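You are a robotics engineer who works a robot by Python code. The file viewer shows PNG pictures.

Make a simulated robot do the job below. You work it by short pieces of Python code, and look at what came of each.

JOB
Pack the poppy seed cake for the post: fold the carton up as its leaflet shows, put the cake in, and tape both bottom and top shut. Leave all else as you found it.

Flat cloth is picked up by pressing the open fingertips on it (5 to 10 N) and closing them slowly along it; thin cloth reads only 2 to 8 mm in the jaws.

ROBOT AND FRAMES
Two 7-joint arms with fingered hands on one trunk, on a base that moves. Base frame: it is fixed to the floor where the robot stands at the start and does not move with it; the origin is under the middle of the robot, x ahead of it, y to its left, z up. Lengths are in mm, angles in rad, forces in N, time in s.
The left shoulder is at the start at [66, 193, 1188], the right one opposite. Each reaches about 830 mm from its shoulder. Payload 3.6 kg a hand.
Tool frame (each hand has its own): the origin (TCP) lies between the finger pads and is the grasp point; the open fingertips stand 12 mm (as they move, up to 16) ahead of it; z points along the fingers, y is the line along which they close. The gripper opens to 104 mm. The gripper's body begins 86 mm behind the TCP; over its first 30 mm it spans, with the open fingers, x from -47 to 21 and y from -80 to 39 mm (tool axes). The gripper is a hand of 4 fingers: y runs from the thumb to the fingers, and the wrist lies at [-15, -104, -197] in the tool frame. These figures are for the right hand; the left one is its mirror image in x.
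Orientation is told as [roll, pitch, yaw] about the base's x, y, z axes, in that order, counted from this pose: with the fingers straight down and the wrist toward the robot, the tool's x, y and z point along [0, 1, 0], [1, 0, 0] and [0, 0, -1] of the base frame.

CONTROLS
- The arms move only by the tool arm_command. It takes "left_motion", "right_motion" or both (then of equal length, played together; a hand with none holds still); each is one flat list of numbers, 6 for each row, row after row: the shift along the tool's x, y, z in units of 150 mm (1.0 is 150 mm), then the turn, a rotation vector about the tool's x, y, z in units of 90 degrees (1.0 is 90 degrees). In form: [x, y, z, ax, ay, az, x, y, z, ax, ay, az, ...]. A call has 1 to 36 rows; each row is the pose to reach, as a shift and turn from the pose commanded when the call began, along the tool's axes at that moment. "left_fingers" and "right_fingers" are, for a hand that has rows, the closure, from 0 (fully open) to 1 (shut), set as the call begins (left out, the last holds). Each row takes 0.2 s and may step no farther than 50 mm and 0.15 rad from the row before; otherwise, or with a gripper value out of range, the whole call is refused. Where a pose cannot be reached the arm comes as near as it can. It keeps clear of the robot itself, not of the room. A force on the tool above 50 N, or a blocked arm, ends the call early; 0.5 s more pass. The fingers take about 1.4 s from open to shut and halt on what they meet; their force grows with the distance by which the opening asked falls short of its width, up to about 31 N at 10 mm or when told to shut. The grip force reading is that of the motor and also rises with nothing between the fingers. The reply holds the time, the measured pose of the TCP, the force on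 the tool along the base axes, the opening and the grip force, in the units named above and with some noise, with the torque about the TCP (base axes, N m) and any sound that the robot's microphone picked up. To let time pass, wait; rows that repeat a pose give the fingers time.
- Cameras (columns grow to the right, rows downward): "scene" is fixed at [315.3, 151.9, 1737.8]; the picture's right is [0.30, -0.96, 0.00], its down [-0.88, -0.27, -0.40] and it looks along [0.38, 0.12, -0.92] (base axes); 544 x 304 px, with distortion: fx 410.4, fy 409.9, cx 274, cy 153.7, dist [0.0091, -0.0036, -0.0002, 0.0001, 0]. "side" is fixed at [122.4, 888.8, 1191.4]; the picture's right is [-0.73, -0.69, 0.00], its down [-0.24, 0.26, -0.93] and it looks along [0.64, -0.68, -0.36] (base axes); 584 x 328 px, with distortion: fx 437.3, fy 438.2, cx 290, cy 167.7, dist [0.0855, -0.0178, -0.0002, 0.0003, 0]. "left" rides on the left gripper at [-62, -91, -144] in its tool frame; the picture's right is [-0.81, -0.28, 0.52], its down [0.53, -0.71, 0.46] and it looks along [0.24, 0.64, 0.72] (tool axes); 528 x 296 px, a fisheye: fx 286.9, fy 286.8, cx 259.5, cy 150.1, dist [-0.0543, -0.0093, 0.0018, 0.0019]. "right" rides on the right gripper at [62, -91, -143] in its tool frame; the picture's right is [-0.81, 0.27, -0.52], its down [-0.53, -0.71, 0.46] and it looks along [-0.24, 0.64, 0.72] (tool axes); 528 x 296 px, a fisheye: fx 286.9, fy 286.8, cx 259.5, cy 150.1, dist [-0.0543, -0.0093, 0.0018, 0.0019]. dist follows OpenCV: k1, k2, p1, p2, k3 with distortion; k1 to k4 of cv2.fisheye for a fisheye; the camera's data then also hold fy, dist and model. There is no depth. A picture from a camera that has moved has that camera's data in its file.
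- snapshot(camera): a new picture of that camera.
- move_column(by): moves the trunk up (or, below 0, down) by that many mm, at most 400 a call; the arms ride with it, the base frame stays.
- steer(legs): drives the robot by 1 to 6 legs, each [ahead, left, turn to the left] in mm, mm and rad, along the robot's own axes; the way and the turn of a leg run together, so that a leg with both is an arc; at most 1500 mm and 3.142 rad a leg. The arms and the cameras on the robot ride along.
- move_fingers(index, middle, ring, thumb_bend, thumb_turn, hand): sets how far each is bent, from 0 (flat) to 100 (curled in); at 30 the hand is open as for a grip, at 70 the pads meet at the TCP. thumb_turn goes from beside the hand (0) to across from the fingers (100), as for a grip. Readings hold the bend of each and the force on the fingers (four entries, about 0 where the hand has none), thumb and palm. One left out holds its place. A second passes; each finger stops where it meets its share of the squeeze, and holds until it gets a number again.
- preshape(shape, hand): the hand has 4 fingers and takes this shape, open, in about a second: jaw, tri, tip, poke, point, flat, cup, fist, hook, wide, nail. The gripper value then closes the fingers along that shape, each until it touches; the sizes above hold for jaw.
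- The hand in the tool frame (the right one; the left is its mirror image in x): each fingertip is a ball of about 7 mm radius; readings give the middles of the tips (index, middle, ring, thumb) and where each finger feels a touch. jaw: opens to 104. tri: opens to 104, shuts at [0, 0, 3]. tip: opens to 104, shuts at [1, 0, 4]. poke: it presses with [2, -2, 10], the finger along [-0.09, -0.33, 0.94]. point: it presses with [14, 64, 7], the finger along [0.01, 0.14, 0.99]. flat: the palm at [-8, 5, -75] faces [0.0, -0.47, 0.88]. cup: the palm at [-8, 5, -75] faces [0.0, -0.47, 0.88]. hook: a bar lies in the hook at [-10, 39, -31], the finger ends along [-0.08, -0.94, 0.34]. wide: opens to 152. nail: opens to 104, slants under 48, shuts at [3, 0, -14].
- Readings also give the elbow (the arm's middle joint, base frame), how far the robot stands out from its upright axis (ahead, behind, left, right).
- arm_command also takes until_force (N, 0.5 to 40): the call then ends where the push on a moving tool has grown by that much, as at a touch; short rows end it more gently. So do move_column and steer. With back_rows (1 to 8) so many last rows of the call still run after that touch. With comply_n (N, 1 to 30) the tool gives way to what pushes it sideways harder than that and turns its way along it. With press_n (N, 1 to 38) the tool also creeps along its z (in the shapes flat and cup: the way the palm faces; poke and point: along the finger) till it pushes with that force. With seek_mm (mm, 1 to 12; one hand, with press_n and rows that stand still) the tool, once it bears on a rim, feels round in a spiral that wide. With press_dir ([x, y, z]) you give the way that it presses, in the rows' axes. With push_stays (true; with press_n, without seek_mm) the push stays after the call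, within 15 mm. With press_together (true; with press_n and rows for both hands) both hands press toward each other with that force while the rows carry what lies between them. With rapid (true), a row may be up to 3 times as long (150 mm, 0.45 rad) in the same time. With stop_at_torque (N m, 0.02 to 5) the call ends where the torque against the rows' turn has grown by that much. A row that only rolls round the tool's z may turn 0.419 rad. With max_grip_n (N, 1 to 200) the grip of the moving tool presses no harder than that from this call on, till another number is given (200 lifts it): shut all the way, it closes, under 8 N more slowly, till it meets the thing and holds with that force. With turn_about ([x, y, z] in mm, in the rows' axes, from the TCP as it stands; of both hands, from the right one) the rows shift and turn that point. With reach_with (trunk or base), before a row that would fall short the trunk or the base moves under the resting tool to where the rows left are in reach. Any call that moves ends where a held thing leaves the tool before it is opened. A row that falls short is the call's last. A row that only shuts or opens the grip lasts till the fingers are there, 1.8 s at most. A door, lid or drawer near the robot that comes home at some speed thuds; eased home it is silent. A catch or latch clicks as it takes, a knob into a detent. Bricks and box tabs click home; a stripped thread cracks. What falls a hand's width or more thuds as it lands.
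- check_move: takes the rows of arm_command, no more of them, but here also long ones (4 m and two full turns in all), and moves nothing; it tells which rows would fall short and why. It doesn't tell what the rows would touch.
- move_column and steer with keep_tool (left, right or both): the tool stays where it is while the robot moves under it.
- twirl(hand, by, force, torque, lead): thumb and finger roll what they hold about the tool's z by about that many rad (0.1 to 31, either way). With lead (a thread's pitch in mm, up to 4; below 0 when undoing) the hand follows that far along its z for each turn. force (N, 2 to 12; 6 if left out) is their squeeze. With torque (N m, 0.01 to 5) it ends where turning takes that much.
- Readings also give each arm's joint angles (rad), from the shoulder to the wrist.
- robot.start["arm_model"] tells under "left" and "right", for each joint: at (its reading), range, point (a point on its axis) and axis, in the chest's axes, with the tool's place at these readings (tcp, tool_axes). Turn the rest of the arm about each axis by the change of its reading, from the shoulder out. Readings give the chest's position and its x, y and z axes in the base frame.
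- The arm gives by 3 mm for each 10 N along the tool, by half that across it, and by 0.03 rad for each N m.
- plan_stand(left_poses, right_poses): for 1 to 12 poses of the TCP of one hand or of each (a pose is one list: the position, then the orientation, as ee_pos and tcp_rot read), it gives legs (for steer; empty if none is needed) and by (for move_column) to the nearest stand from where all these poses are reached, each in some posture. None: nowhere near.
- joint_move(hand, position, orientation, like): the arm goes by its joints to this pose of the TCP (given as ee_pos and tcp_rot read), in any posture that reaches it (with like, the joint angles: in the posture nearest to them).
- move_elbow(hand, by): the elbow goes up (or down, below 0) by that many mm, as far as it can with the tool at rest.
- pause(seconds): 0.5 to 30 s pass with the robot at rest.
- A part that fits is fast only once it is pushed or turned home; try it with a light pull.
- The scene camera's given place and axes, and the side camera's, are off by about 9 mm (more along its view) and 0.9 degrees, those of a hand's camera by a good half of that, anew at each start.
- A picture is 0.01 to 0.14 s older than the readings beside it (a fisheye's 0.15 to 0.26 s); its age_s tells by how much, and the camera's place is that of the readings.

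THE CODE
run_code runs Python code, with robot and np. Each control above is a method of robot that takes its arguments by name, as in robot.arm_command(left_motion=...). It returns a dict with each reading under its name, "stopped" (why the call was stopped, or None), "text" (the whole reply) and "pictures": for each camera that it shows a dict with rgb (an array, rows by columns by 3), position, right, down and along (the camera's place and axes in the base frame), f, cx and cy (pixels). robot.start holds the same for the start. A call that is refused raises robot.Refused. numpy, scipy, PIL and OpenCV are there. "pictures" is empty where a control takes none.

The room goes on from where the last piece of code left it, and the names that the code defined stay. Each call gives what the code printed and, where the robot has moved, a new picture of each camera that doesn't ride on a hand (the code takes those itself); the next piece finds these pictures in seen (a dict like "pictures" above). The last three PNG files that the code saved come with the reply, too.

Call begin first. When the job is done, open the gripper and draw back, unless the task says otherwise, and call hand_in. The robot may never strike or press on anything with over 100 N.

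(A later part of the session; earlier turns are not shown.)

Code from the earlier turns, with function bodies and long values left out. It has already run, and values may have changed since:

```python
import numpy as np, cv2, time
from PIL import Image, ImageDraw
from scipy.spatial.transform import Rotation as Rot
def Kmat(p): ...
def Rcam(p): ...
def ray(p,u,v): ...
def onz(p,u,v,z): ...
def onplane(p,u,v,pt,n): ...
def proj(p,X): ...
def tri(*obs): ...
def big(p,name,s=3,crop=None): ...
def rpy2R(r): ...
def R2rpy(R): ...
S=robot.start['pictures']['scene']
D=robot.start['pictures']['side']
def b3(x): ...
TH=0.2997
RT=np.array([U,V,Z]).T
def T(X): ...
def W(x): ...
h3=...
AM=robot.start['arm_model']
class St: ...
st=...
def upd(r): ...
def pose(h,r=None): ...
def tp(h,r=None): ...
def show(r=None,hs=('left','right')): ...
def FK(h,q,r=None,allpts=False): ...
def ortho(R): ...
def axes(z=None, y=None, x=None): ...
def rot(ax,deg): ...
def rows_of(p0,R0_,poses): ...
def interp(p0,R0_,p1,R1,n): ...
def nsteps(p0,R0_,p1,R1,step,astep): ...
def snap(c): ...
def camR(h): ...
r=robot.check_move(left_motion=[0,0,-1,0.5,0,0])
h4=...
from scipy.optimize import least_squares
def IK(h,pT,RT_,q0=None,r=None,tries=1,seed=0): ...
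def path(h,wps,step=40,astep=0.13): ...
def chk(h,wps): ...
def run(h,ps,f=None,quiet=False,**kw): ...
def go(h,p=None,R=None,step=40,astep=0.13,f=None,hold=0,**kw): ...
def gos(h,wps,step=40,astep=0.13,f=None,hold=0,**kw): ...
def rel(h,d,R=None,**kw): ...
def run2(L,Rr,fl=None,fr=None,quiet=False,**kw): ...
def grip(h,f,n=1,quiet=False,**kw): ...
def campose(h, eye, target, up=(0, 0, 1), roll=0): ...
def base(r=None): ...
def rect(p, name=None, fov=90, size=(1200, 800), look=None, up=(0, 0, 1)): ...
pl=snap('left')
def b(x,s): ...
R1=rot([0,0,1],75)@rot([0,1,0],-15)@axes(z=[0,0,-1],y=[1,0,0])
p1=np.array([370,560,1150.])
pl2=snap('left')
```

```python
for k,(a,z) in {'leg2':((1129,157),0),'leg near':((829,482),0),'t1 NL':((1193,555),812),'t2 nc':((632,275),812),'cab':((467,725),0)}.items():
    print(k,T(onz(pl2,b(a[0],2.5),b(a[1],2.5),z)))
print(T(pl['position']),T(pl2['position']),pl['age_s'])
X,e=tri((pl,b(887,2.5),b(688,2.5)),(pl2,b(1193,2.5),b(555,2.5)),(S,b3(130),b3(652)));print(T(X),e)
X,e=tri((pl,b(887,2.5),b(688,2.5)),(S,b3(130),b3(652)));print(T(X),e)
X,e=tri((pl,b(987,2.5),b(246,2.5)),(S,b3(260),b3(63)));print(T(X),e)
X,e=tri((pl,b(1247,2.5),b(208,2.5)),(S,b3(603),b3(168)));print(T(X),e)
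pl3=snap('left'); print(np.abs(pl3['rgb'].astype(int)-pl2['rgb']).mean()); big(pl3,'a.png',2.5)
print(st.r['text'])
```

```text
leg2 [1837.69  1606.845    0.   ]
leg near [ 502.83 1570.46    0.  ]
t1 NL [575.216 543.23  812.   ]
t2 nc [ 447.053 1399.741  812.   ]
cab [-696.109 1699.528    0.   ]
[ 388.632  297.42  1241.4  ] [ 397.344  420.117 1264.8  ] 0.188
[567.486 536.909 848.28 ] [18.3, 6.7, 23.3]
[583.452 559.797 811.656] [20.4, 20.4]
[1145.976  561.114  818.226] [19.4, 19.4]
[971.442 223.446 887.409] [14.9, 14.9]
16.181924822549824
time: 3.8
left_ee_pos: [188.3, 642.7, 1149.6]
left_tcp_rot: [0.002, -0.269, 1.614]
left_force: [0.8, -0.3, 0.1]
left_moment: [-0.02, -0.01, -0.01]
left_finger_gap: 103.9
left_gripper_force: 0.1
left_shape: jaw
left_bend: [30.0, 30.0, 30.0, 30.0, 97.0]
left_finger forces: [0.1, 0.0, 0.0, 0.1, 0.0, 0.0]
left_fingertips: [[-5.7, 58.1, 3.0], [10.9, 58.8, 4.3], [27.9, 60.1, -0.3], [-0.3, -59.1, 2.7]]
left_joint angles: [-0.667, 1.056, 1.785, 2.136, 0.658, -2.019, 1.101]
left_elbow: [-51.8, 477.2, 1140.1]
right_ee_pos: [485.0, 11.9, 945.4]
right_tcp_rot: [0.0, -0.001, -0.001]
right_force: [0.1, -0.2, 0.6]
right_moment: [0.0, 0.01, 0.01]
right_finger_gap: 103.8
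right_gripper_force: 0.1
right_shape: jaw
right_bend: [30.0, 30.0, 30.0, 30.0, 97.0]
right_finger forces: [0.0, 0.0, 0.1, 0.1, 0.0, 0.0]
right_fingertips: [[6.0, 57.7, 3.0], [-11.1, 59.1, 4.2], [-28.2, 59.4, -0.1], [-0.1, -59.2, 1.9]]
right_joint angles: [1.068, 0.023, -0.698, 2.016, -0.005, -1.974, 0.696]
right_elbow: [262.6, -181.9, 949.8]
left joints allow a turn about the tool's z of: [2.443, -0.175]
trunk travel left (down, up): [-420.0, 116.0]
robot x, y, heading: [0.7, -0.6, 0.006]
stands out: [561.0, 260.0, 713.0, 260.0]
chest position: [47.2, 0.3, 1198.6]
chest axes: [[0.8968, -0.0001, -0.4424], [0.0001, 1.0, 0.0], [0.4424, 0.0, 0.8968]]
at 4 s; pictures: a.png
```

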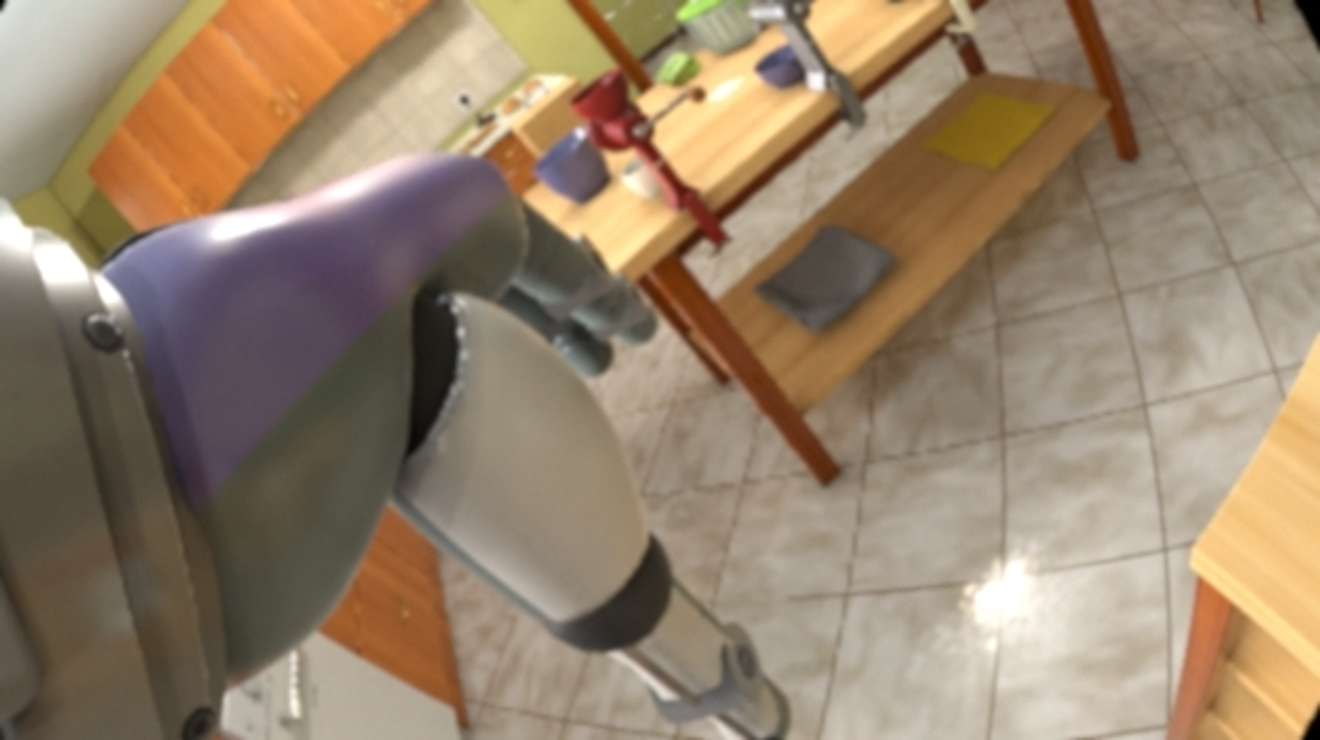

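```python
for k,a in {'fridge R':(230,525),'fridge L':(0,612),'cab':(495,412),'cab2':(240,512)}.items(): print(k,T(onz(D,b3(a[0]),b3(a[1]),0)))
Rb=RT.T@rpy2R([0,-0.5,0])
pL=T([470,150,1080]);pR=T([470,-150,1080])
print(IK('left',pL,Rb,q0=[0.6,0.1,0,1.9,0,-1,0]),IK('right',pR,Rb))
print(chk('left',[(pL,Rb)]),chk('right',[(pR,Rb)]))
go('right',pR,Rb); go('left',pL,Rb)
print(st.r['stands out'],st.r['left_elbow'],st.r['right_elbow'])
```

```text
fridge R [ 3077.143 -1184.292     0.   ]
fridge L [3080.924 -651.45     0.   ]
cab [ 3152.659 -2193.24      0.   ]
cab2 [ 3128.394 -1255.065     0.   ]
[(21.6, array([ 1.061,  0.32 , -0.299,  2.493,  0.134, -1.94 ,  0.458]))] [(21.6, array([ 0.971, -0.189, -0.056,  2.493, -0.209, -1.918, -0.132]))]
['left hand would fall short: row 1 (row 1: joint 4 at its end (1 is at the shoulder); short by 436.0 mm and 1.239 rad; the last pose is in reach with the trunk moved by 100.0 mm; with reach_with the robot looks for a place from which the rows are in reach)'] ['right hand would fall short: row 1 (row 1: joint 4 at its end (1 is at the shoulder); short by 42.0 mm and 0.105 rad; the last pose is in reach with the trunk moved by 100.0 mm; with reach_with the robot looks for a place from which the rows are in reach)']
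right T [ 417.8 -252.6 1053.5] x [ 0.29  0.96 -0.  ] y [ 0.88 -0.27  0.38] z [ 0.37 -0.11 -0.92] F [ 0.3  0.5 -0.1] M [-0.    0.02  0.01] gap 103.5 gf 0.0 ff [0.0, 0.1, 0.0, 0.1, 0.1, 0.0] q [ 1.1   0.44 -0.52  2.51  0.16 -1.94  0.7 ]
  > right hand out of reach, approached as far as the arm can: row 5 (row 5: joint 4 at its end (1 is at the shoulder); short by 9.0 mm and 0.017 rad)
left T [ 399.2  425.8 1134.5] x [-0.8   0.6  -0.04] y [0.56 0.77 0.31] z [ 0.22  0.23 -0.95] F [ 0.1 -0.   0.3] M [ 0.02 -0.01 -0.01] gap 103.9 gf 0.0 ff [0.1, 0.0, 0.1, 0.1, 0.0, 0.0] q [-0.76  1.07  1.82  2.51  0.89 -1.93  1.3 ]
  > left hand out of reach, approached as far as the arm can: row 4 (row 4: joint 4 at its end (1 is at the shoulder); short by 16.0 mm and 0.052 rad)
[540.0, 260.0, 598.0, 382.0] [-52.3, 478.6, 1150.7] [259.1, -308.6, 970.6]
at 7 s; pictures: scene, side
```

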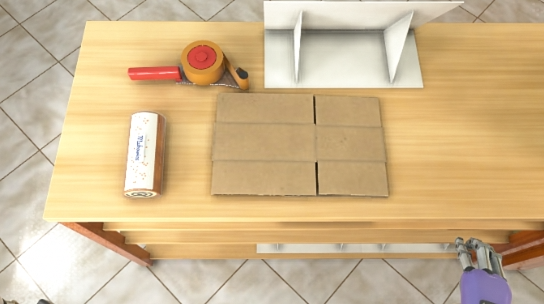

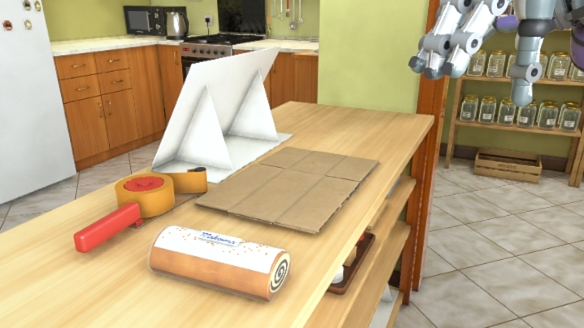

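```python
for h,q in (('left',[0.45,0.1,-0.15,1.75,0,-0.3,0]),('right',[0.45,0.1,-0.15,1.75,0,-0.3,0]),('left',[0.3,0.1,-0.15,2.0,0,-0.5,0]),('left',[0.3,0.1,-0.15,2.2,0,-0.8,0])):
    P,R,pts=FK(h,q,allpts=True); print(h,P,R2rpy(ortho(R)),'elbow',pts[3],'wrist',pts[5])
```

```text
left [585.785 133.979 822.606] [ 0.135 -0.772 -0.247] elbow [ 91.253 219.665 876.614] wrist [376.752 174.47  891.192]
right [ 585.791 -133.452  822.431] [-0.135 -0.772  0.247] elbow [  91.154 -219.103  876.612] wrist [ 376.803 -173.925  891.18 ]
left [527.057 127.594 831.151] [ 0.094 -0.676 -0.223] elbow [ 44.461 219.665 876.395] wrist [326.147 169.582 920.091]
left [502.728 128.971 866.984] [ 0.087 -0.576 -0.212] elbow [ 44.461 219.665 876.395] wrist [311.263 167.904 975.904]
at 7 s; pictures: none, as the robot has not moved
```

```python
qh=[0.6,0.12,-0.1,2.3,0,-0.7,0]
for h in ('right','left'):
    P,R,pts=FK(h,qh,allpts=True); print(h,P,R2rpy(ortho(R)),'elbow',pts[3],'wrist',pts[5])
    r=upd(robot.joint_move(hand=h,position=list(map(float,P)),orientation=list(map(float,R2rpy(ortho(R)))),like=qh)); show(r,(h,))
print(st.r['stands out'],st.r['left_elbow'],st.r['right_elbow'])
```

```text
right [ 566.838 -149.898 1078.137] [-0.274 -1.064  0.324] elbow [ 137.463 -226.75   884.596] wrist [ 345.649 -183.17  1081.085]
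right T [ 498.4 -310.4 1078.4] x [ 0.21  0.97 -0.13] y [0.49 0.01 0.87] z [ 0.85 -0.25 -0.47] F [-0.9 -0.2  1. ] M [ 0.02  0.02 -0.03] gap 103.5 gf 0.1 ff [0.0, 0.0, 0.0, 0.1, 0.0, 0.0] q [ 1.71  1.04 -1.61  2.3  -0.55 -1.21  1.63]
left [ 566.778  150.829 1076.357] [ 0.274 -1.063 -0.324] elbow [137.314 227.718 883.214] wrist [ 345.597  184.115 1079.382]
left T [ 586.2  -23.4 1077. ] x [0.37 0.92 0.13] y [ 0.4  -0.28  0.87] z [ 0.84 -0.27 -0.47] F [-0.1 -0.4 -0.6] M [ 0.04 -0.03 -0.02] gap 103.9 gf 0.1 ff [0.0, 0.0, 0.0, 0.0, 0.0, 0.1] q [ 1.69  1.04 -1.6   2.3  -0.56 -1.2   1.64]
[609.0, 260.0, 510.0, 510.0] [237.0, 447.1, 1127.2] [238.8, -446.1, 1131.0]
at 14 s; pictures: scene, side
```

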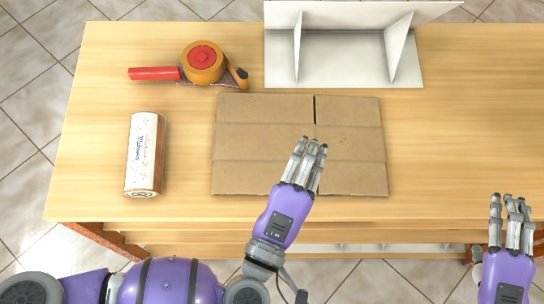

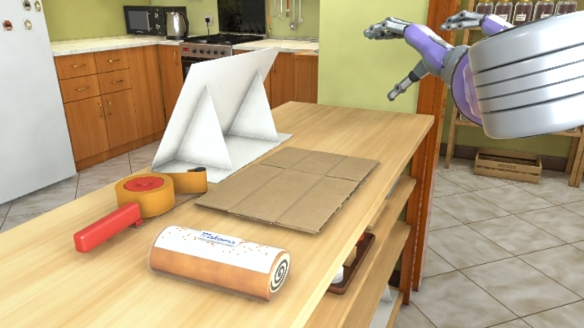

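```python
for h in ('right','left'):
    r=upd(robot.move_elbow(hand=h,by=-240)); show(r,(h,))
print(st.r['stands out'],st.r['left_elbow'],st.r['right_elbow'])
h5=r'''
def drive(u,v,hd,**kw):
    b,h0=base(); d=np.array([u,v])-b; c,s=np.cos(h0),np.sin(h0)
    dh=(hd-h0+np.pi)%(2*np.pi)-np.pi
    legs=[]
    if np.linalg.norm(d)>1: legs.append([float(c*d[0]+s*d[1]),float(-s*d[0]+c*d[1]),0.])
    if abs(dh)>0.003: legs.append([0.,0.,float(dh)])
    r=upd(robot.steer(legs=legs,**kw)); print('base',base(),r['stopped']); return r
'''
open('helpers.py','a').write(h5); exec(h5)
r=drive(0,0,0); print(r['text'])
r=drive(0,900,0)
big(snap('right'),'a.png',2.5);big(snap('left'),'b.png',2.5)
```

```text
right T [ 498.3 -310.1 1078.3] x [ 0.21  0.97 -0.13] y [0.49 0.01 0.87] z [ 0.85 -0.25 -0.47] F [-0.5  0.7  0. ] M [ 0.    0.01 -0.01] gap 103.6 gf 0.2 ff [0.0, 0.0, 0.0, 0.0, 0.1, 0.0] q [ 0.62  0.27 -0.19  2.3  -0.14 -0.72  0.26]
left T [ 586.4  -23.1 1077. ] x [0.37 0.92 0.13] y [ 0.4  -0.29  0.87] z [ 0.84 -0.27 -0.47] F [ 0.2 -0.8  0.3] M [0.01 0.01 0.  ] gap 103.9 gf 0.1 ff [0.0, 0.0, 0.0, 0.0, 0.0, 0.0] q [ 0.61  0.22 -0.15  2.3  -0.08 -0.7   0.16]
[609.0, 260.0, 314.0, 332.0] [138.5, 256.7, 891.1] [143.8, -269.3, 895.3]
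base (array([-1.772,  0.024]), -0.0017000000000000348) None
time: 20.3
left_ee_pos: [498.3, 310.5, 1076.5]
left_tcp_rot: [0.275, -1.063, -0.029]
left_force: [0.2, -0.3, 0.1]
left_moment: [-0.02, 0.03, -0.01]
left_finger_gap: 103.9
left_gripper_force: 0.1
left_shape: jaw
left_bend: [30.0, 30.0, 30.0, 30.0, 97.0]
left_finger forces: [0.1, 0.1, 0.0, 0.0, 0.1, 0.1]
left_fingertips: [[-5.7, 58.1, 3.0], [10.9, 58.8, 4.3], [27.9, 60.1, -0.3], [-0.3, -59.1, 2.7]]
left_joint angles: [0.609, 0.222, -0.155, 2.297, -0.086, -0.702, 0.164]
left_elbow: [58.5, 286.8, 889.6]
right_ee_pos: [585.3, 22.1, 1079.5]
right_tcp_rot: [-0.273, -1.062, 0.612]
right_force: [0.3, 0.4, 0.3]
right_moment: [-0.02, 0.03, -0.05]
right_finger_gap: 103.6
right_gripper_force: 0.2
right_shape: jaw
right_bend: [30.0, 30.0, 30.0, 30.0, 97.0]
right_finger forces: [0.1, 0.0, 0.1, 0.1, 0.0, 0.0]
right_fingertips: [[6.0, 57.7, 3.0], [-11.1, 59.1, 4.2], [-28.2, 59.4, -0.1], [-0.1, -59.2, 1.9]]
right_joint angles: [0.623, 0.267, -0.192, 2.299, -0.147, -0.719, 0.257]
right_elbow: [215.8, -216.3, 893.2]
trunk travel left (down, up): [-421.0, 116.0]
robot x, y, heading: [-1.7, -0.5, 0.298]
stands out: [609.0, 260.0, 315.0, 331.0]
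chest position: [45.6, 13.5, 1196.1]
chest axes: [[0.8565, 0.2609, -0.4454], [-0.2915, 0.9566, -0.0002], [0.426, 0.1299, 0.8953]]
base (array([  3.438, 915.493]), 0.00029999999999996696) None
at 29 s; pictures: scene, side, a.png, b.png
```

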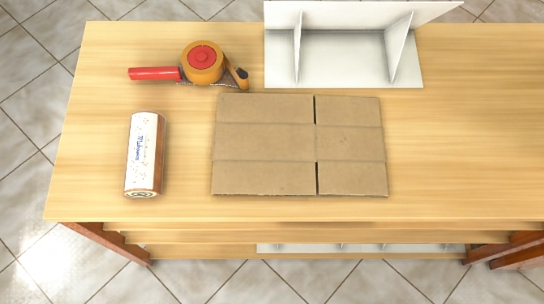

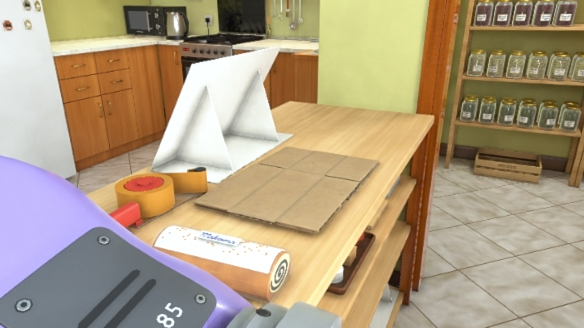

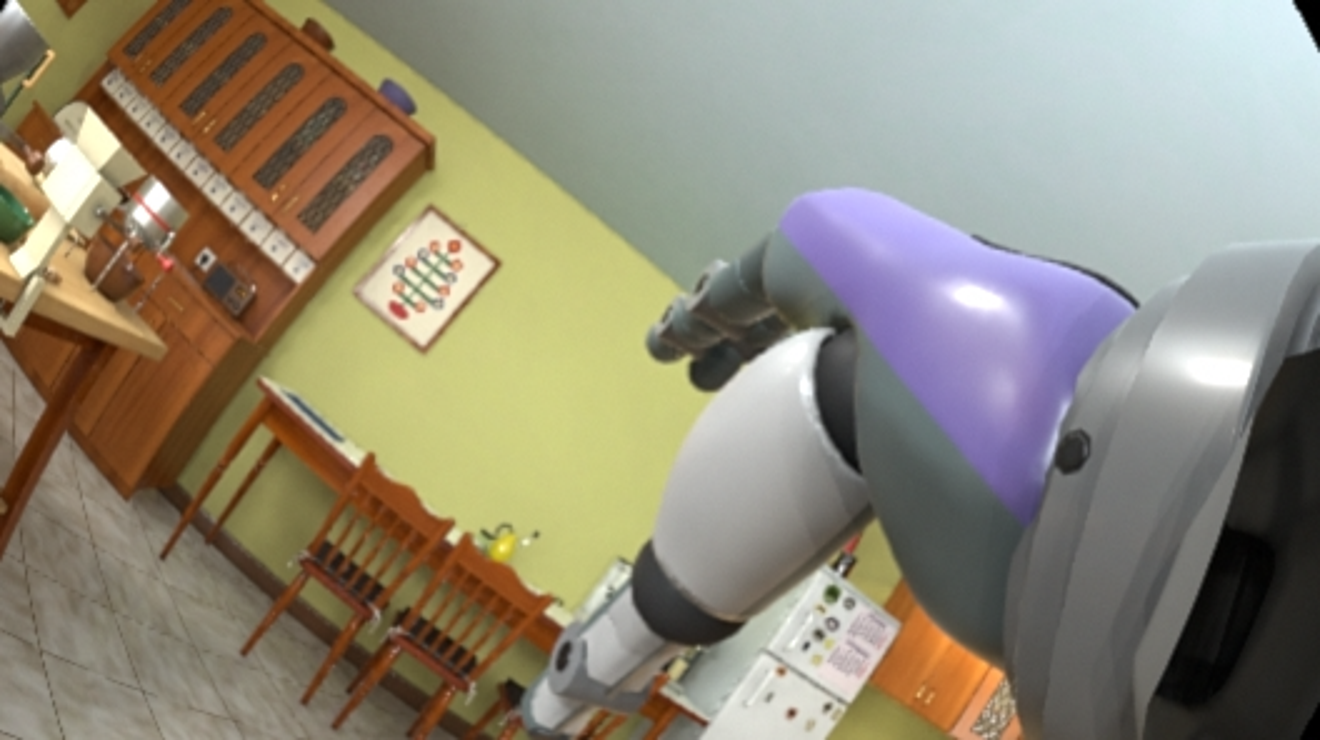

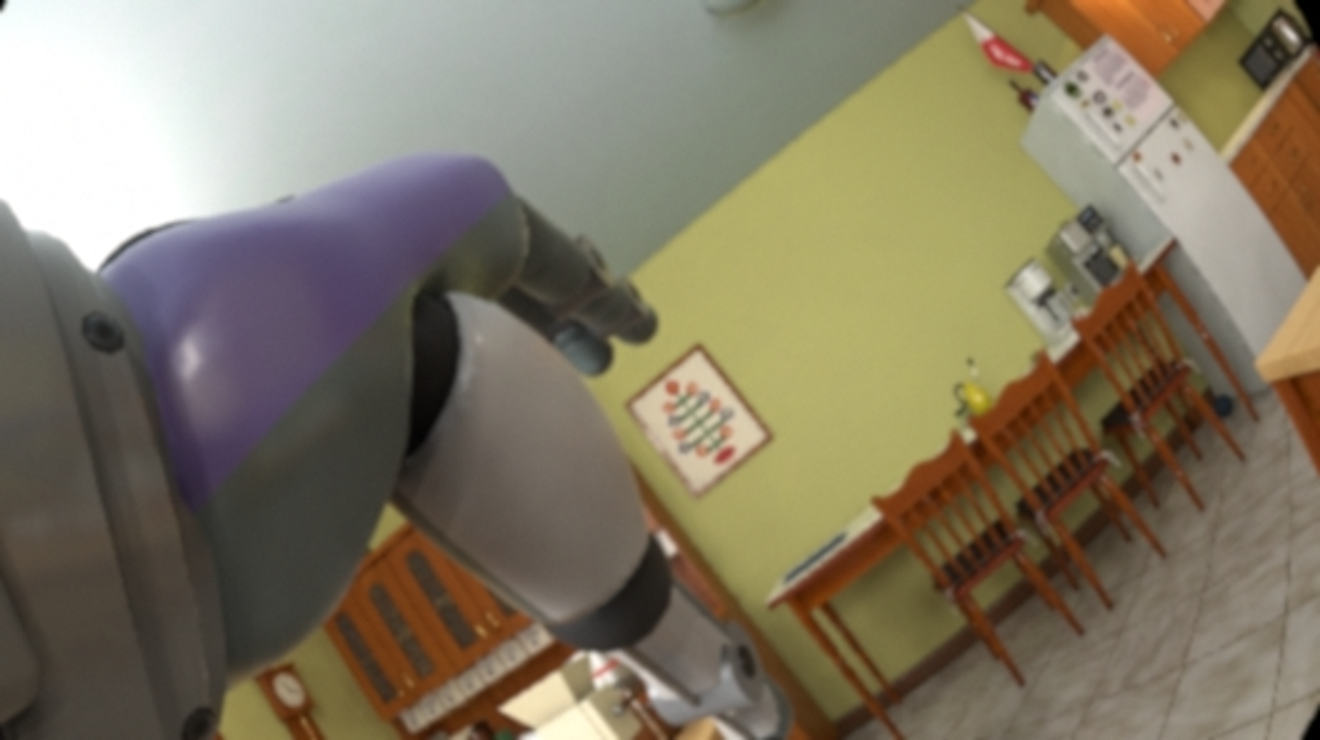

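```python
pr=snap('right')
X,e=tri((pl,b(697,2.5),b(187,2.5)),(pr,b(166,2.5),b(347,2.5)));print(T(X),e)
print(T(onz(pr,b(166,2.5),b(347,2.5),850)))
r=drive(0,1020,0)
r=drive(1000,1020,0)
if not r['stopped']: r=drive(1850,1020,0)
```

```text
[2006.104 1532.32   781.078] [8.6, 8.6]
[1641.313 1371.405  850.   ]
base (array([  -1.262, 1018.157]), 0.00029999999999996696) None
base (array([ 987.159, 1016.676]), 0.0012999999999999678) None
base (array([1853.847, 1017.539]), -0.0027000000000000357) None
at 41 s; pictures: scene, side
```

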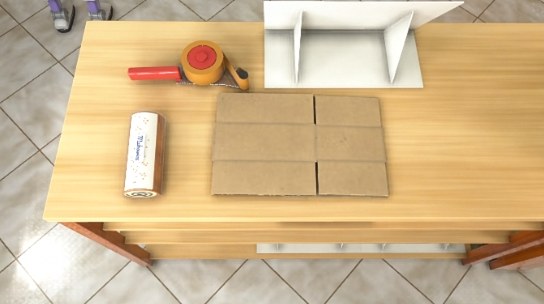

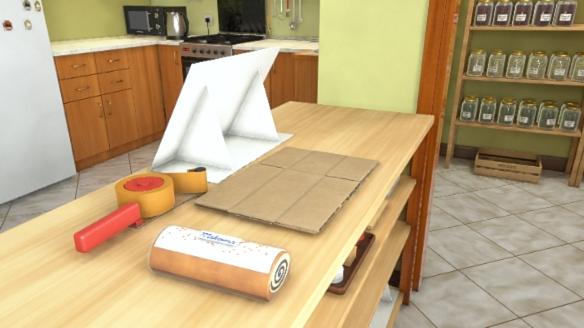

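```python
r=drive(*base()[0],-np.pi/2)
r=drive(1850,-250,-np.pi/2)
r=drive(*base()[0],-np.pi+0.001)
show()
pr=snap('right');big(pr,'a.png',2.5)
```

```text
base (array([1846.436, 1023.702]), -1.5557) None
base (array([1858.064, -252.205]), -1.5667) None
base (array([1857.08 , -250.645]), -3.1377) None
left T [1291.9 -402.3 1076.9] x [-0.08 -0.99  0.13] y [-0.46  0.15  0.87] z [-0.88  0.01 -0.47] F [0.7 0.2 0.5] M [ 0.03  0.01 -0.01] gap 103.9 gf 0.1 ff [0.0, 0.0, 0.0, 0.0, 0.0, 0.0] q [ 0.61  0.22 -0.16  2.3  -0.09 -0.7   0.16]
right T [1292.2 -102.  1078.1] x [ 0.08 -0.99 -0.13] y [-0.46 -0.15  0.87] z [-0.88 -0.01 -0.47] F [-0.4 -0.2  0.3] M [-0.    0.03  0.  ] gap 103.6 gf 0.0 ff [0.1, 0.0, 0.0, 0.0, 0.0, 0.0] q [ 0.62  0.27 -0.19  2.3  -0.14 -0.72  0.26]
at 56 s; pictures: scene, side, a.png
```

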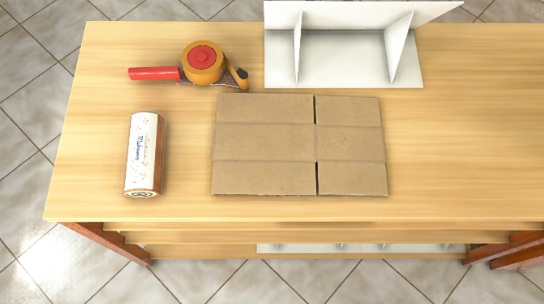

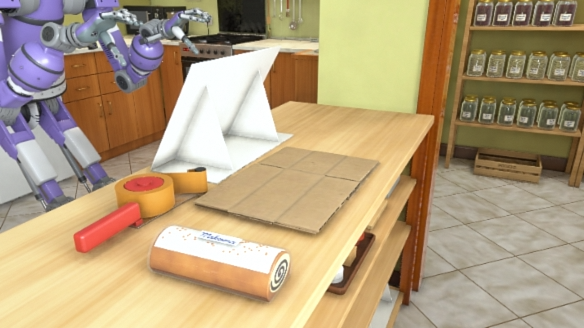

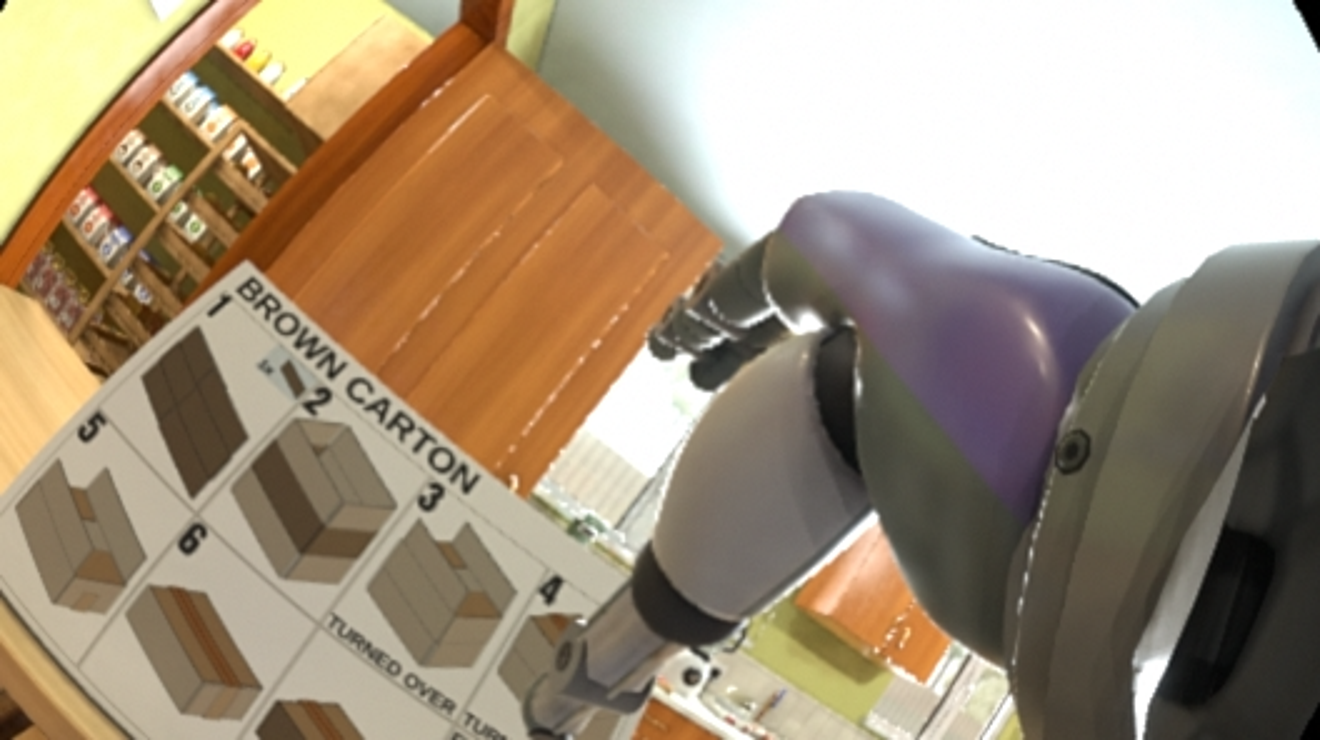

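```python
h6=r'''
def aim(h,eye,target,px=None,Rref=None):
    o,Rc=camR(h); px=px or ((135,140) if h=='right' else (395,140))
    q=cv2.fisheye.undistortPoints(np.array([[px]],float),np.array([[286.9,0,259.5],[0,286.8,150.1],[0,0,1]]),np.array([-0.0543,-0.0093,0.0018,0.0019]))[0,0]
    d=Rc@np.array([q[0],q[1],1]);d/=np.linalg.norm(d)
    R=tp(h)[1] if Rref is None else Rref
    a=np.array(target,float)-np.array(eye,float);a/=np.linalg.norm(a)
    b_=R@d; ax=np.cross(b_,a); ang=np.arctan2(np.linalg.norm(ax),b_@a)
    R=Rot.from_rotvec(ax/np.linalg.norm(ax)*ang).as_matrix()@R
    return np.array(eye,float)-R@o,R
def ortho_view(p,org,ex,ey,w,hh,s=2,name=None):
    xx,yy=np.meshgrid(np.arange(int(w*s))/s,np.arange(int(hh*s))/s)
    X=np.array(org,float)+xx[...,None]*np.array(ex,float)+yy[...,None]*np.array(ey,float)
    q=proj(p,W(X.reshape(-1,3))).reshape(xx.shape+(2,)).astype(np.float32)
    im=cv2.remap(p['rgb'],q[...,0],q[...,1],cv2.INTER_CUBIC)
    if name: Image.fromarray(im).save(name)
    return im
'''
open('helpers.py','a').write(h6); exec(h6)
C=np.array([1056,-140,940.]);N=np.array([0.873,0,0.487])
p1,R1=aim('right',C+N*340+[0,60,0],C)
print(p1,R1,IK('right',p1,R1)); t=chk('right',[(p1,R1)]);print(t)
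if 'every' in t[0]:
    go('right',p1,R1); robot.pause(seconds=0.5)
    pr=snap('right');big(pr,'a.png',2.5)
    dn=np.array([0.487,0,-0.873])
    ortho_view(pr,C-dn*175+[0,-240,0],[0,1,0],dn,480,350,3,'b.png')
```

```text
[1190.648  -27.456 1046.308] [[ 0.137 -0.823 -0.551]
 [-0.972 -0.218  0.085]
 [-0.19   0.524 -0.83 ]] [(0.0, array([ 1.104,  0.41 , -0.195,  1.822,  0.31 , -1.158,  0.046]))]
['every row is in reach']
right T [1190.   -28.2 1045.7] x [ 0.14 -0.97 -0.19] y [-0.82 -0.22  0.53] z [-0.55  0.08 -0.83] F [-0.  -0.8  0.1] M [-0.01  0.    0.04] gap 103.6 gf 0.1 ff [0.0, 0.1, 0.1, 0.0, 0.0, 0.0] q [ 1.12  0.47 -0.25  1.83  0.33 -1.14  0.11]
at 57 s; pictures: scene, side, a.png, b.png
```

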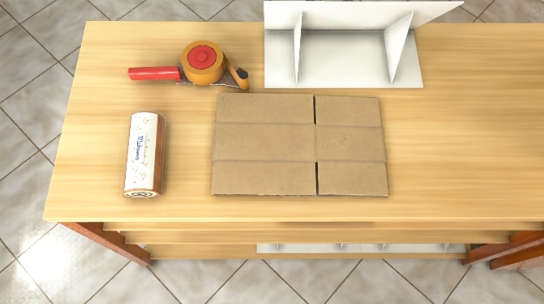

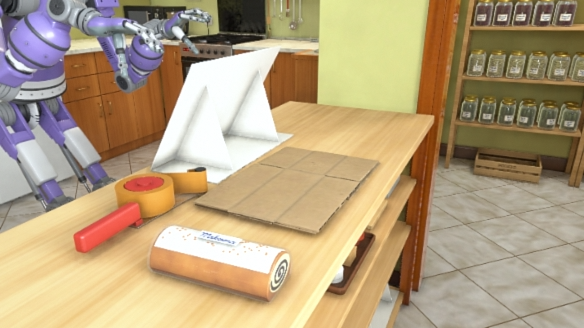

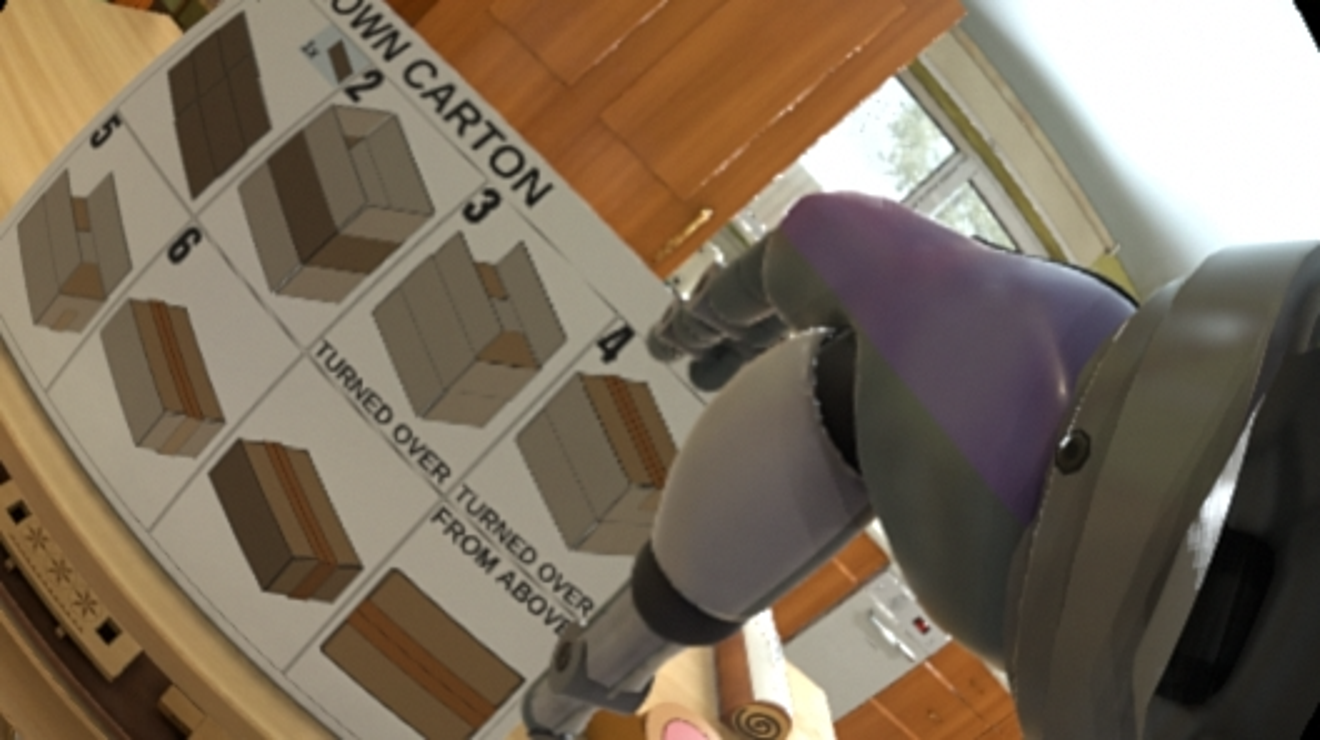

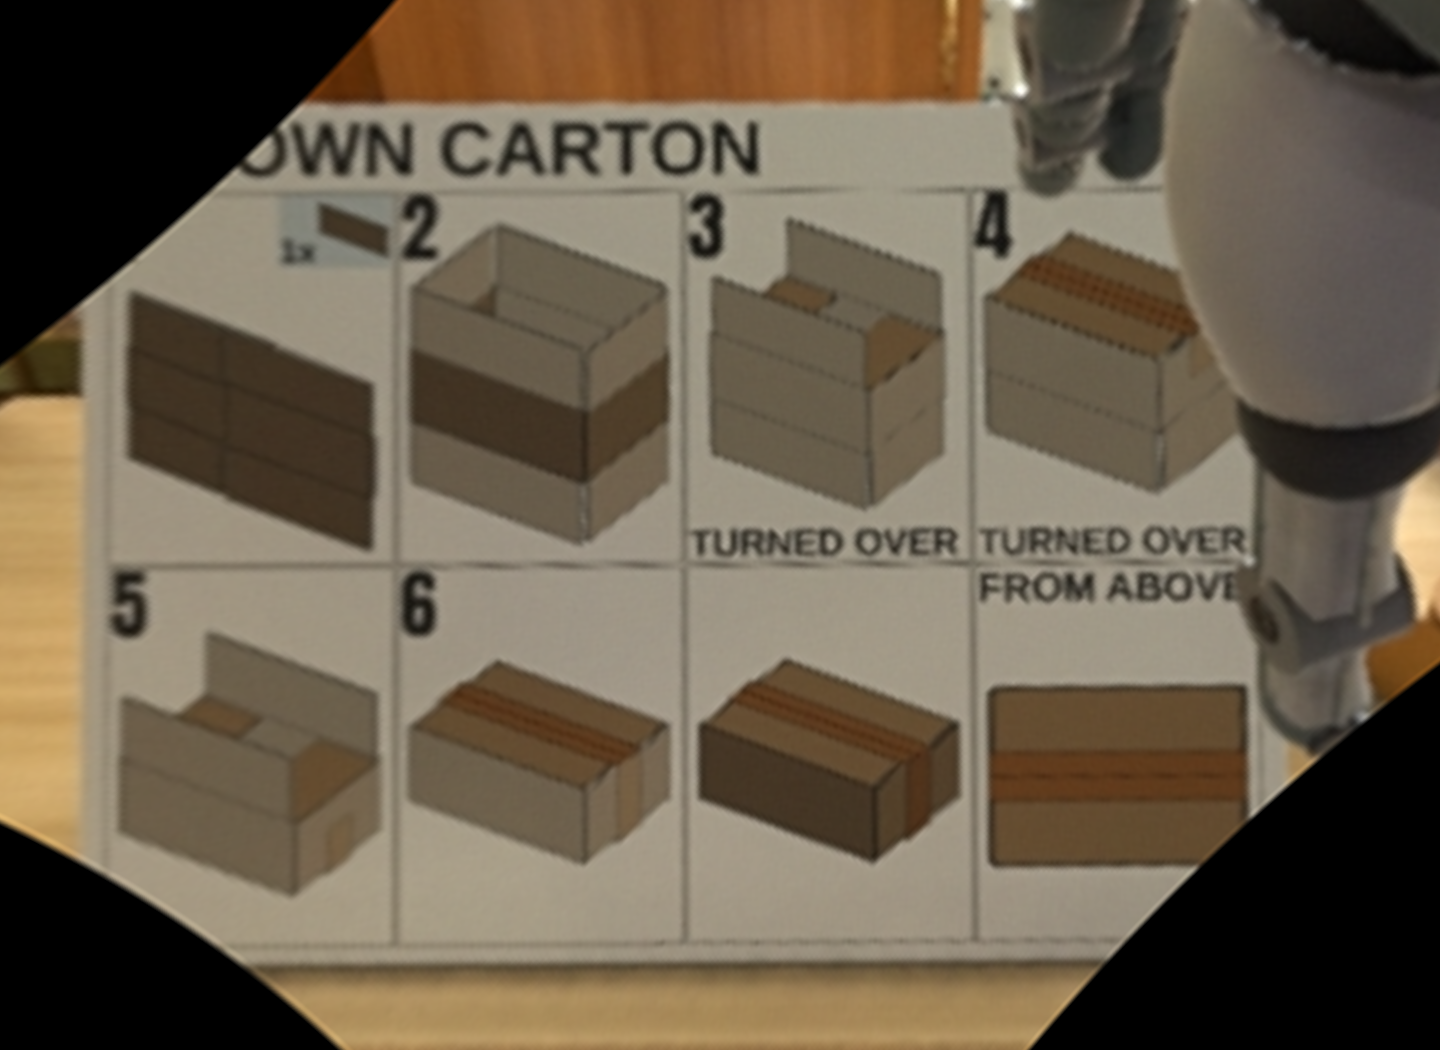

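```python
C2=C+np.array([0,120,0])-dn*40
p1,R1=aim('right',C2+N*290+[0,40,0],C2)
t=chk('right',[(p1,R1)]);print(p1,t)
if 'every' in t[0]:
    go('right',p1,R1); robot.pause(seconds=0.5)
    pr=snap('right')
    ortho_view(pr,C-dn*175+[0,-100,0],[0,1,0],dn,340,350,3,'b.png')
p1,R1=aim('right',[1480,-50,1000],[1000,-150,450])
t=chk('right',[(p1,R1)]);print(p1,R1,t)
```

```text
[1129.313   78.893 1057.972] ['every row is in reach']
right T [1129.1   77.8 1059.2] x [ 0.11 -0.97 -0.21] y [-0.83 -0.2   0.52] z [-0.55  0.12 -0.83] F [-0.8 -0.9  0.7] M [-0.02  0.01  0.01] gap 103.6 gf 0.0 ff [0.0, 0.0, 0.1, 0.0, 0.0, 0.0] q [ 1.3   0.57 -0.21  1.42  0.56 -0.95 -0.14]
[1346.032    7.72   893.722] [[ 0.201 -0.948 -0.246]
 [-0.961 -0.24   0.14 ]
 [-0.192  0.209 -0.959]] ['every row is in reach']
at 59 s; pictures: scene, side, b.png
```

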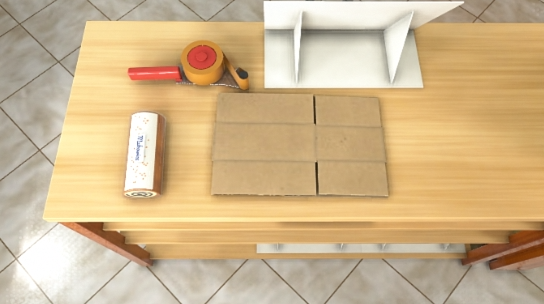

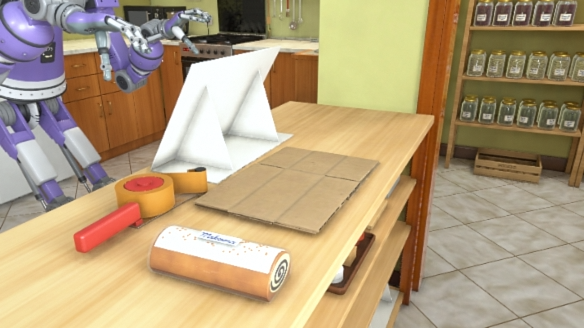

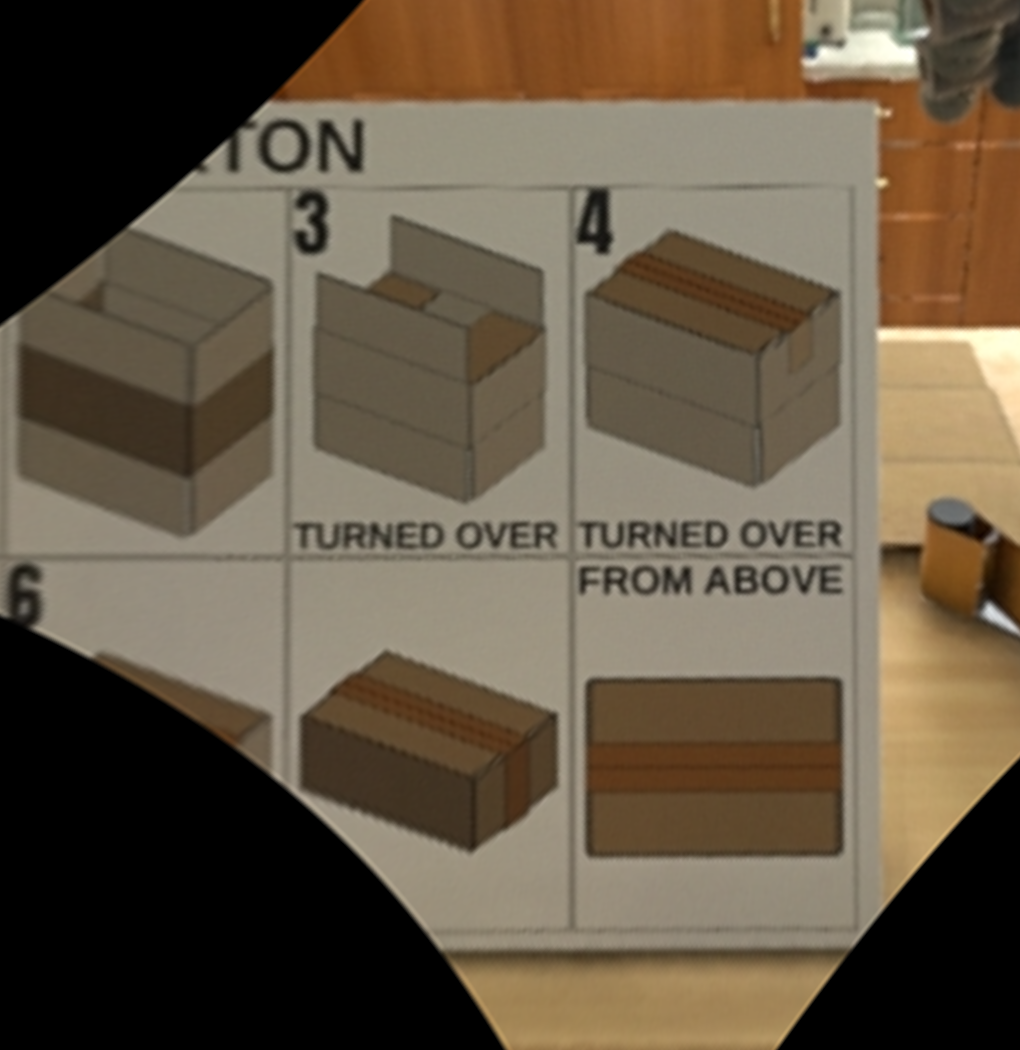

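```python
gos('right',[([1300,50,1060],None),(p1,R1)]); robot.pause(seconds=0.5)
pr=snap('right'); rect(pr,'a.png',fov=80,look=[1000,-150,450])
G=np.array([975,230,840.])
p1,R1=aim('right',[1230,130,1100],G)
t=chk('right',[([1300,50,1060],None),(p1,R1)]);print(p1,R1,t)
```

```text
right T [1344.9    8.7  892.9] x [ 0.2  -0.96 -0.2 ] y [-0.95 -0.24  0.21] z [-0.25  0.14 -0.96] F [ 0.5 -0.1 -0.3] M [-0.02  0.02 -0.01] gap 103.6 gf 0.0 ff [0.0, 0.1, 0.0, 0.0, 0.0, 0.0] q [ 0.59  0.66 -0.14  2.15  0.4  -1.26  0.18]
[1115.296  249.116 1027.692] [[-0.072 -0.974 -0.214]
 [-0.878 -0.039  0.477]
 [-0.474  0.222 -0.852]] ['every row is in reach']
at 62 s; pictures: scene, side, a.png
```

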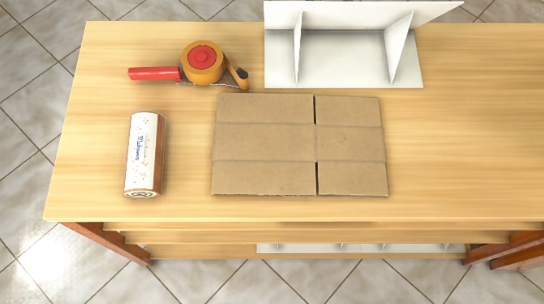

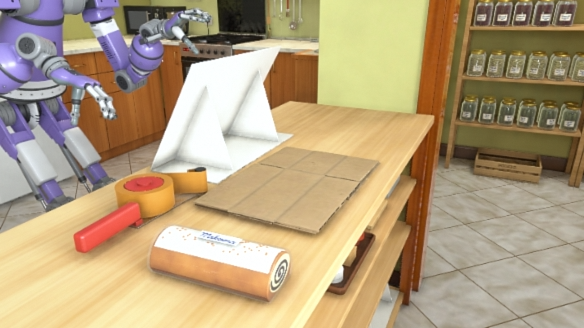

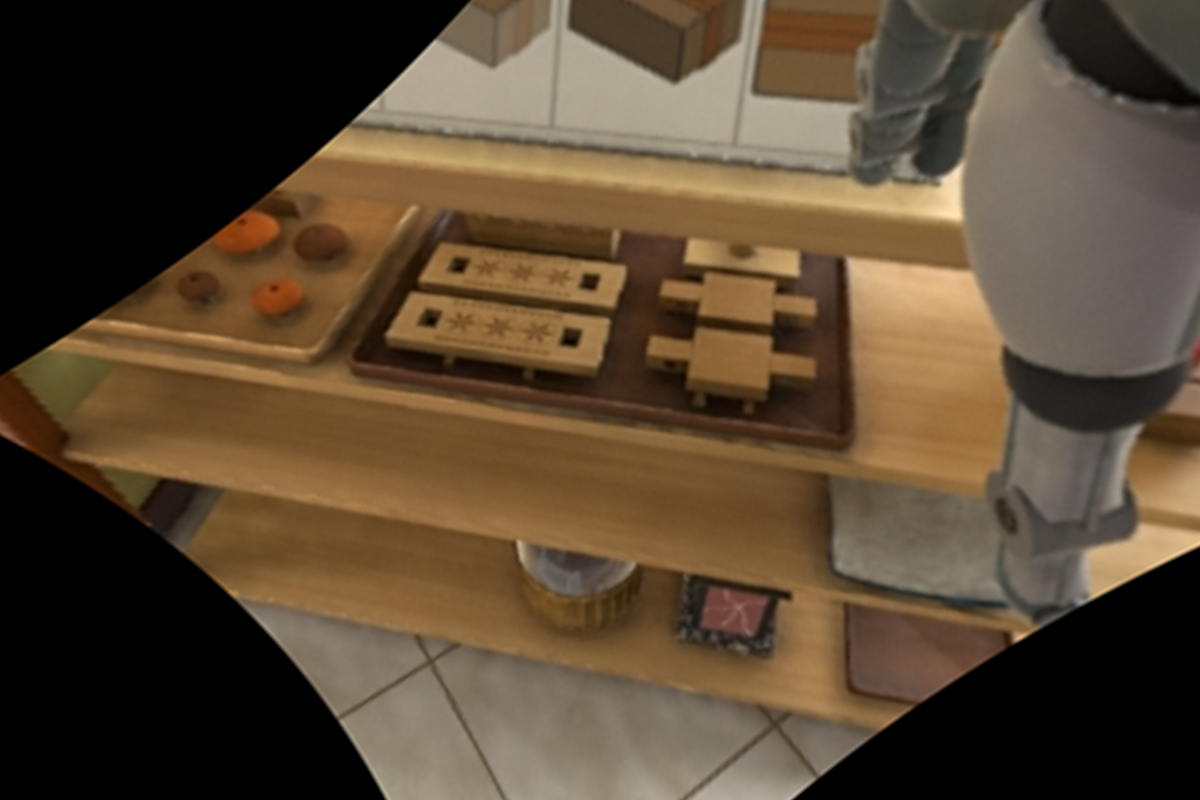

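```python
go('right',[1300,50,1080],R1)
drive(1700,60,np.pi)
pics={}
for i,(eye,tg) in enumerate([([1200,170,1040],[975,200,835]),([1040,170,1130],[975,190,835])]):
    p1,R1=aim('right',eye,tg,px=(150,150))
    t=chk('right',[(p1,R1)]);print(p1,R1,t)
    if 'every' in t[0] and p1[2]>935:
        go('right',p1,R1); robot.pause(seconds=0.5)
        pics[i]=snap('right'); rect(pics[i],f'g{i}.png',fov=60,look=tg,up=(-1,0,1))
```

```text
right T [1300.4   51.  1081.3] x [-0.07 -0.88 -0.47] y [-0.98 -0.04  0.22] z [-0.21  0.48 -0.85] F [-0.5  0.6  0.5] M [-0.03  0.04  0.  ] gap 103.6 gf 0.0 ff [0.0, 0.0, 0.0, 0.1, 0.0, 0.0] q [ 1.26  0.63 -0.35  2.09  0.21 -1.87  0.15]
base (array([1702.841,   62.448]), -3.1457) None
[1064.716  255.367  956.425] [[ 0.072 -0.947 -0.312]
 [-0.94  -0.169  0.297]
 [-0.334  0.272 -0.902]] ['every row is in reach']
right T [1066.3  255.   954.7] x [ 0.07 -0.94 -0.34] y [-0.95 -0.17  0.27] z [-0.31  0.3  -0.9 ] F [-0.5 -0.5  0.7] M [ 0.01 -0.03  0.02] gap 103.6 gf 0.0 ff [0.0, 0.1, 0.0, 0.0, 0.0, 0.0] q [ 1.12  0.41 -0.5   1.79  0.08 -1.4   0.26]
[980.613 251.682 980.416] [[ 0.211 -0.939  0.273]
 [-0.958 -0.143  0.247]
 [-0.192 -0.314 -0.93 ]] ['right hand would fall short: row 1 (row 1: the arm is stretched; short by 6.0 mm and 0.035 rad; no clear posture reaches the last pose from here; it does with the base 100.0 mm ahead and 0.0 to the left; it does with the tool turned by [-0.489, 0.157, -0.052] rad about the base axes; with reach_with the robot looks for a place from which the rows are in reach)']
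at 69 s; pictures: scene, side, g0.png
```

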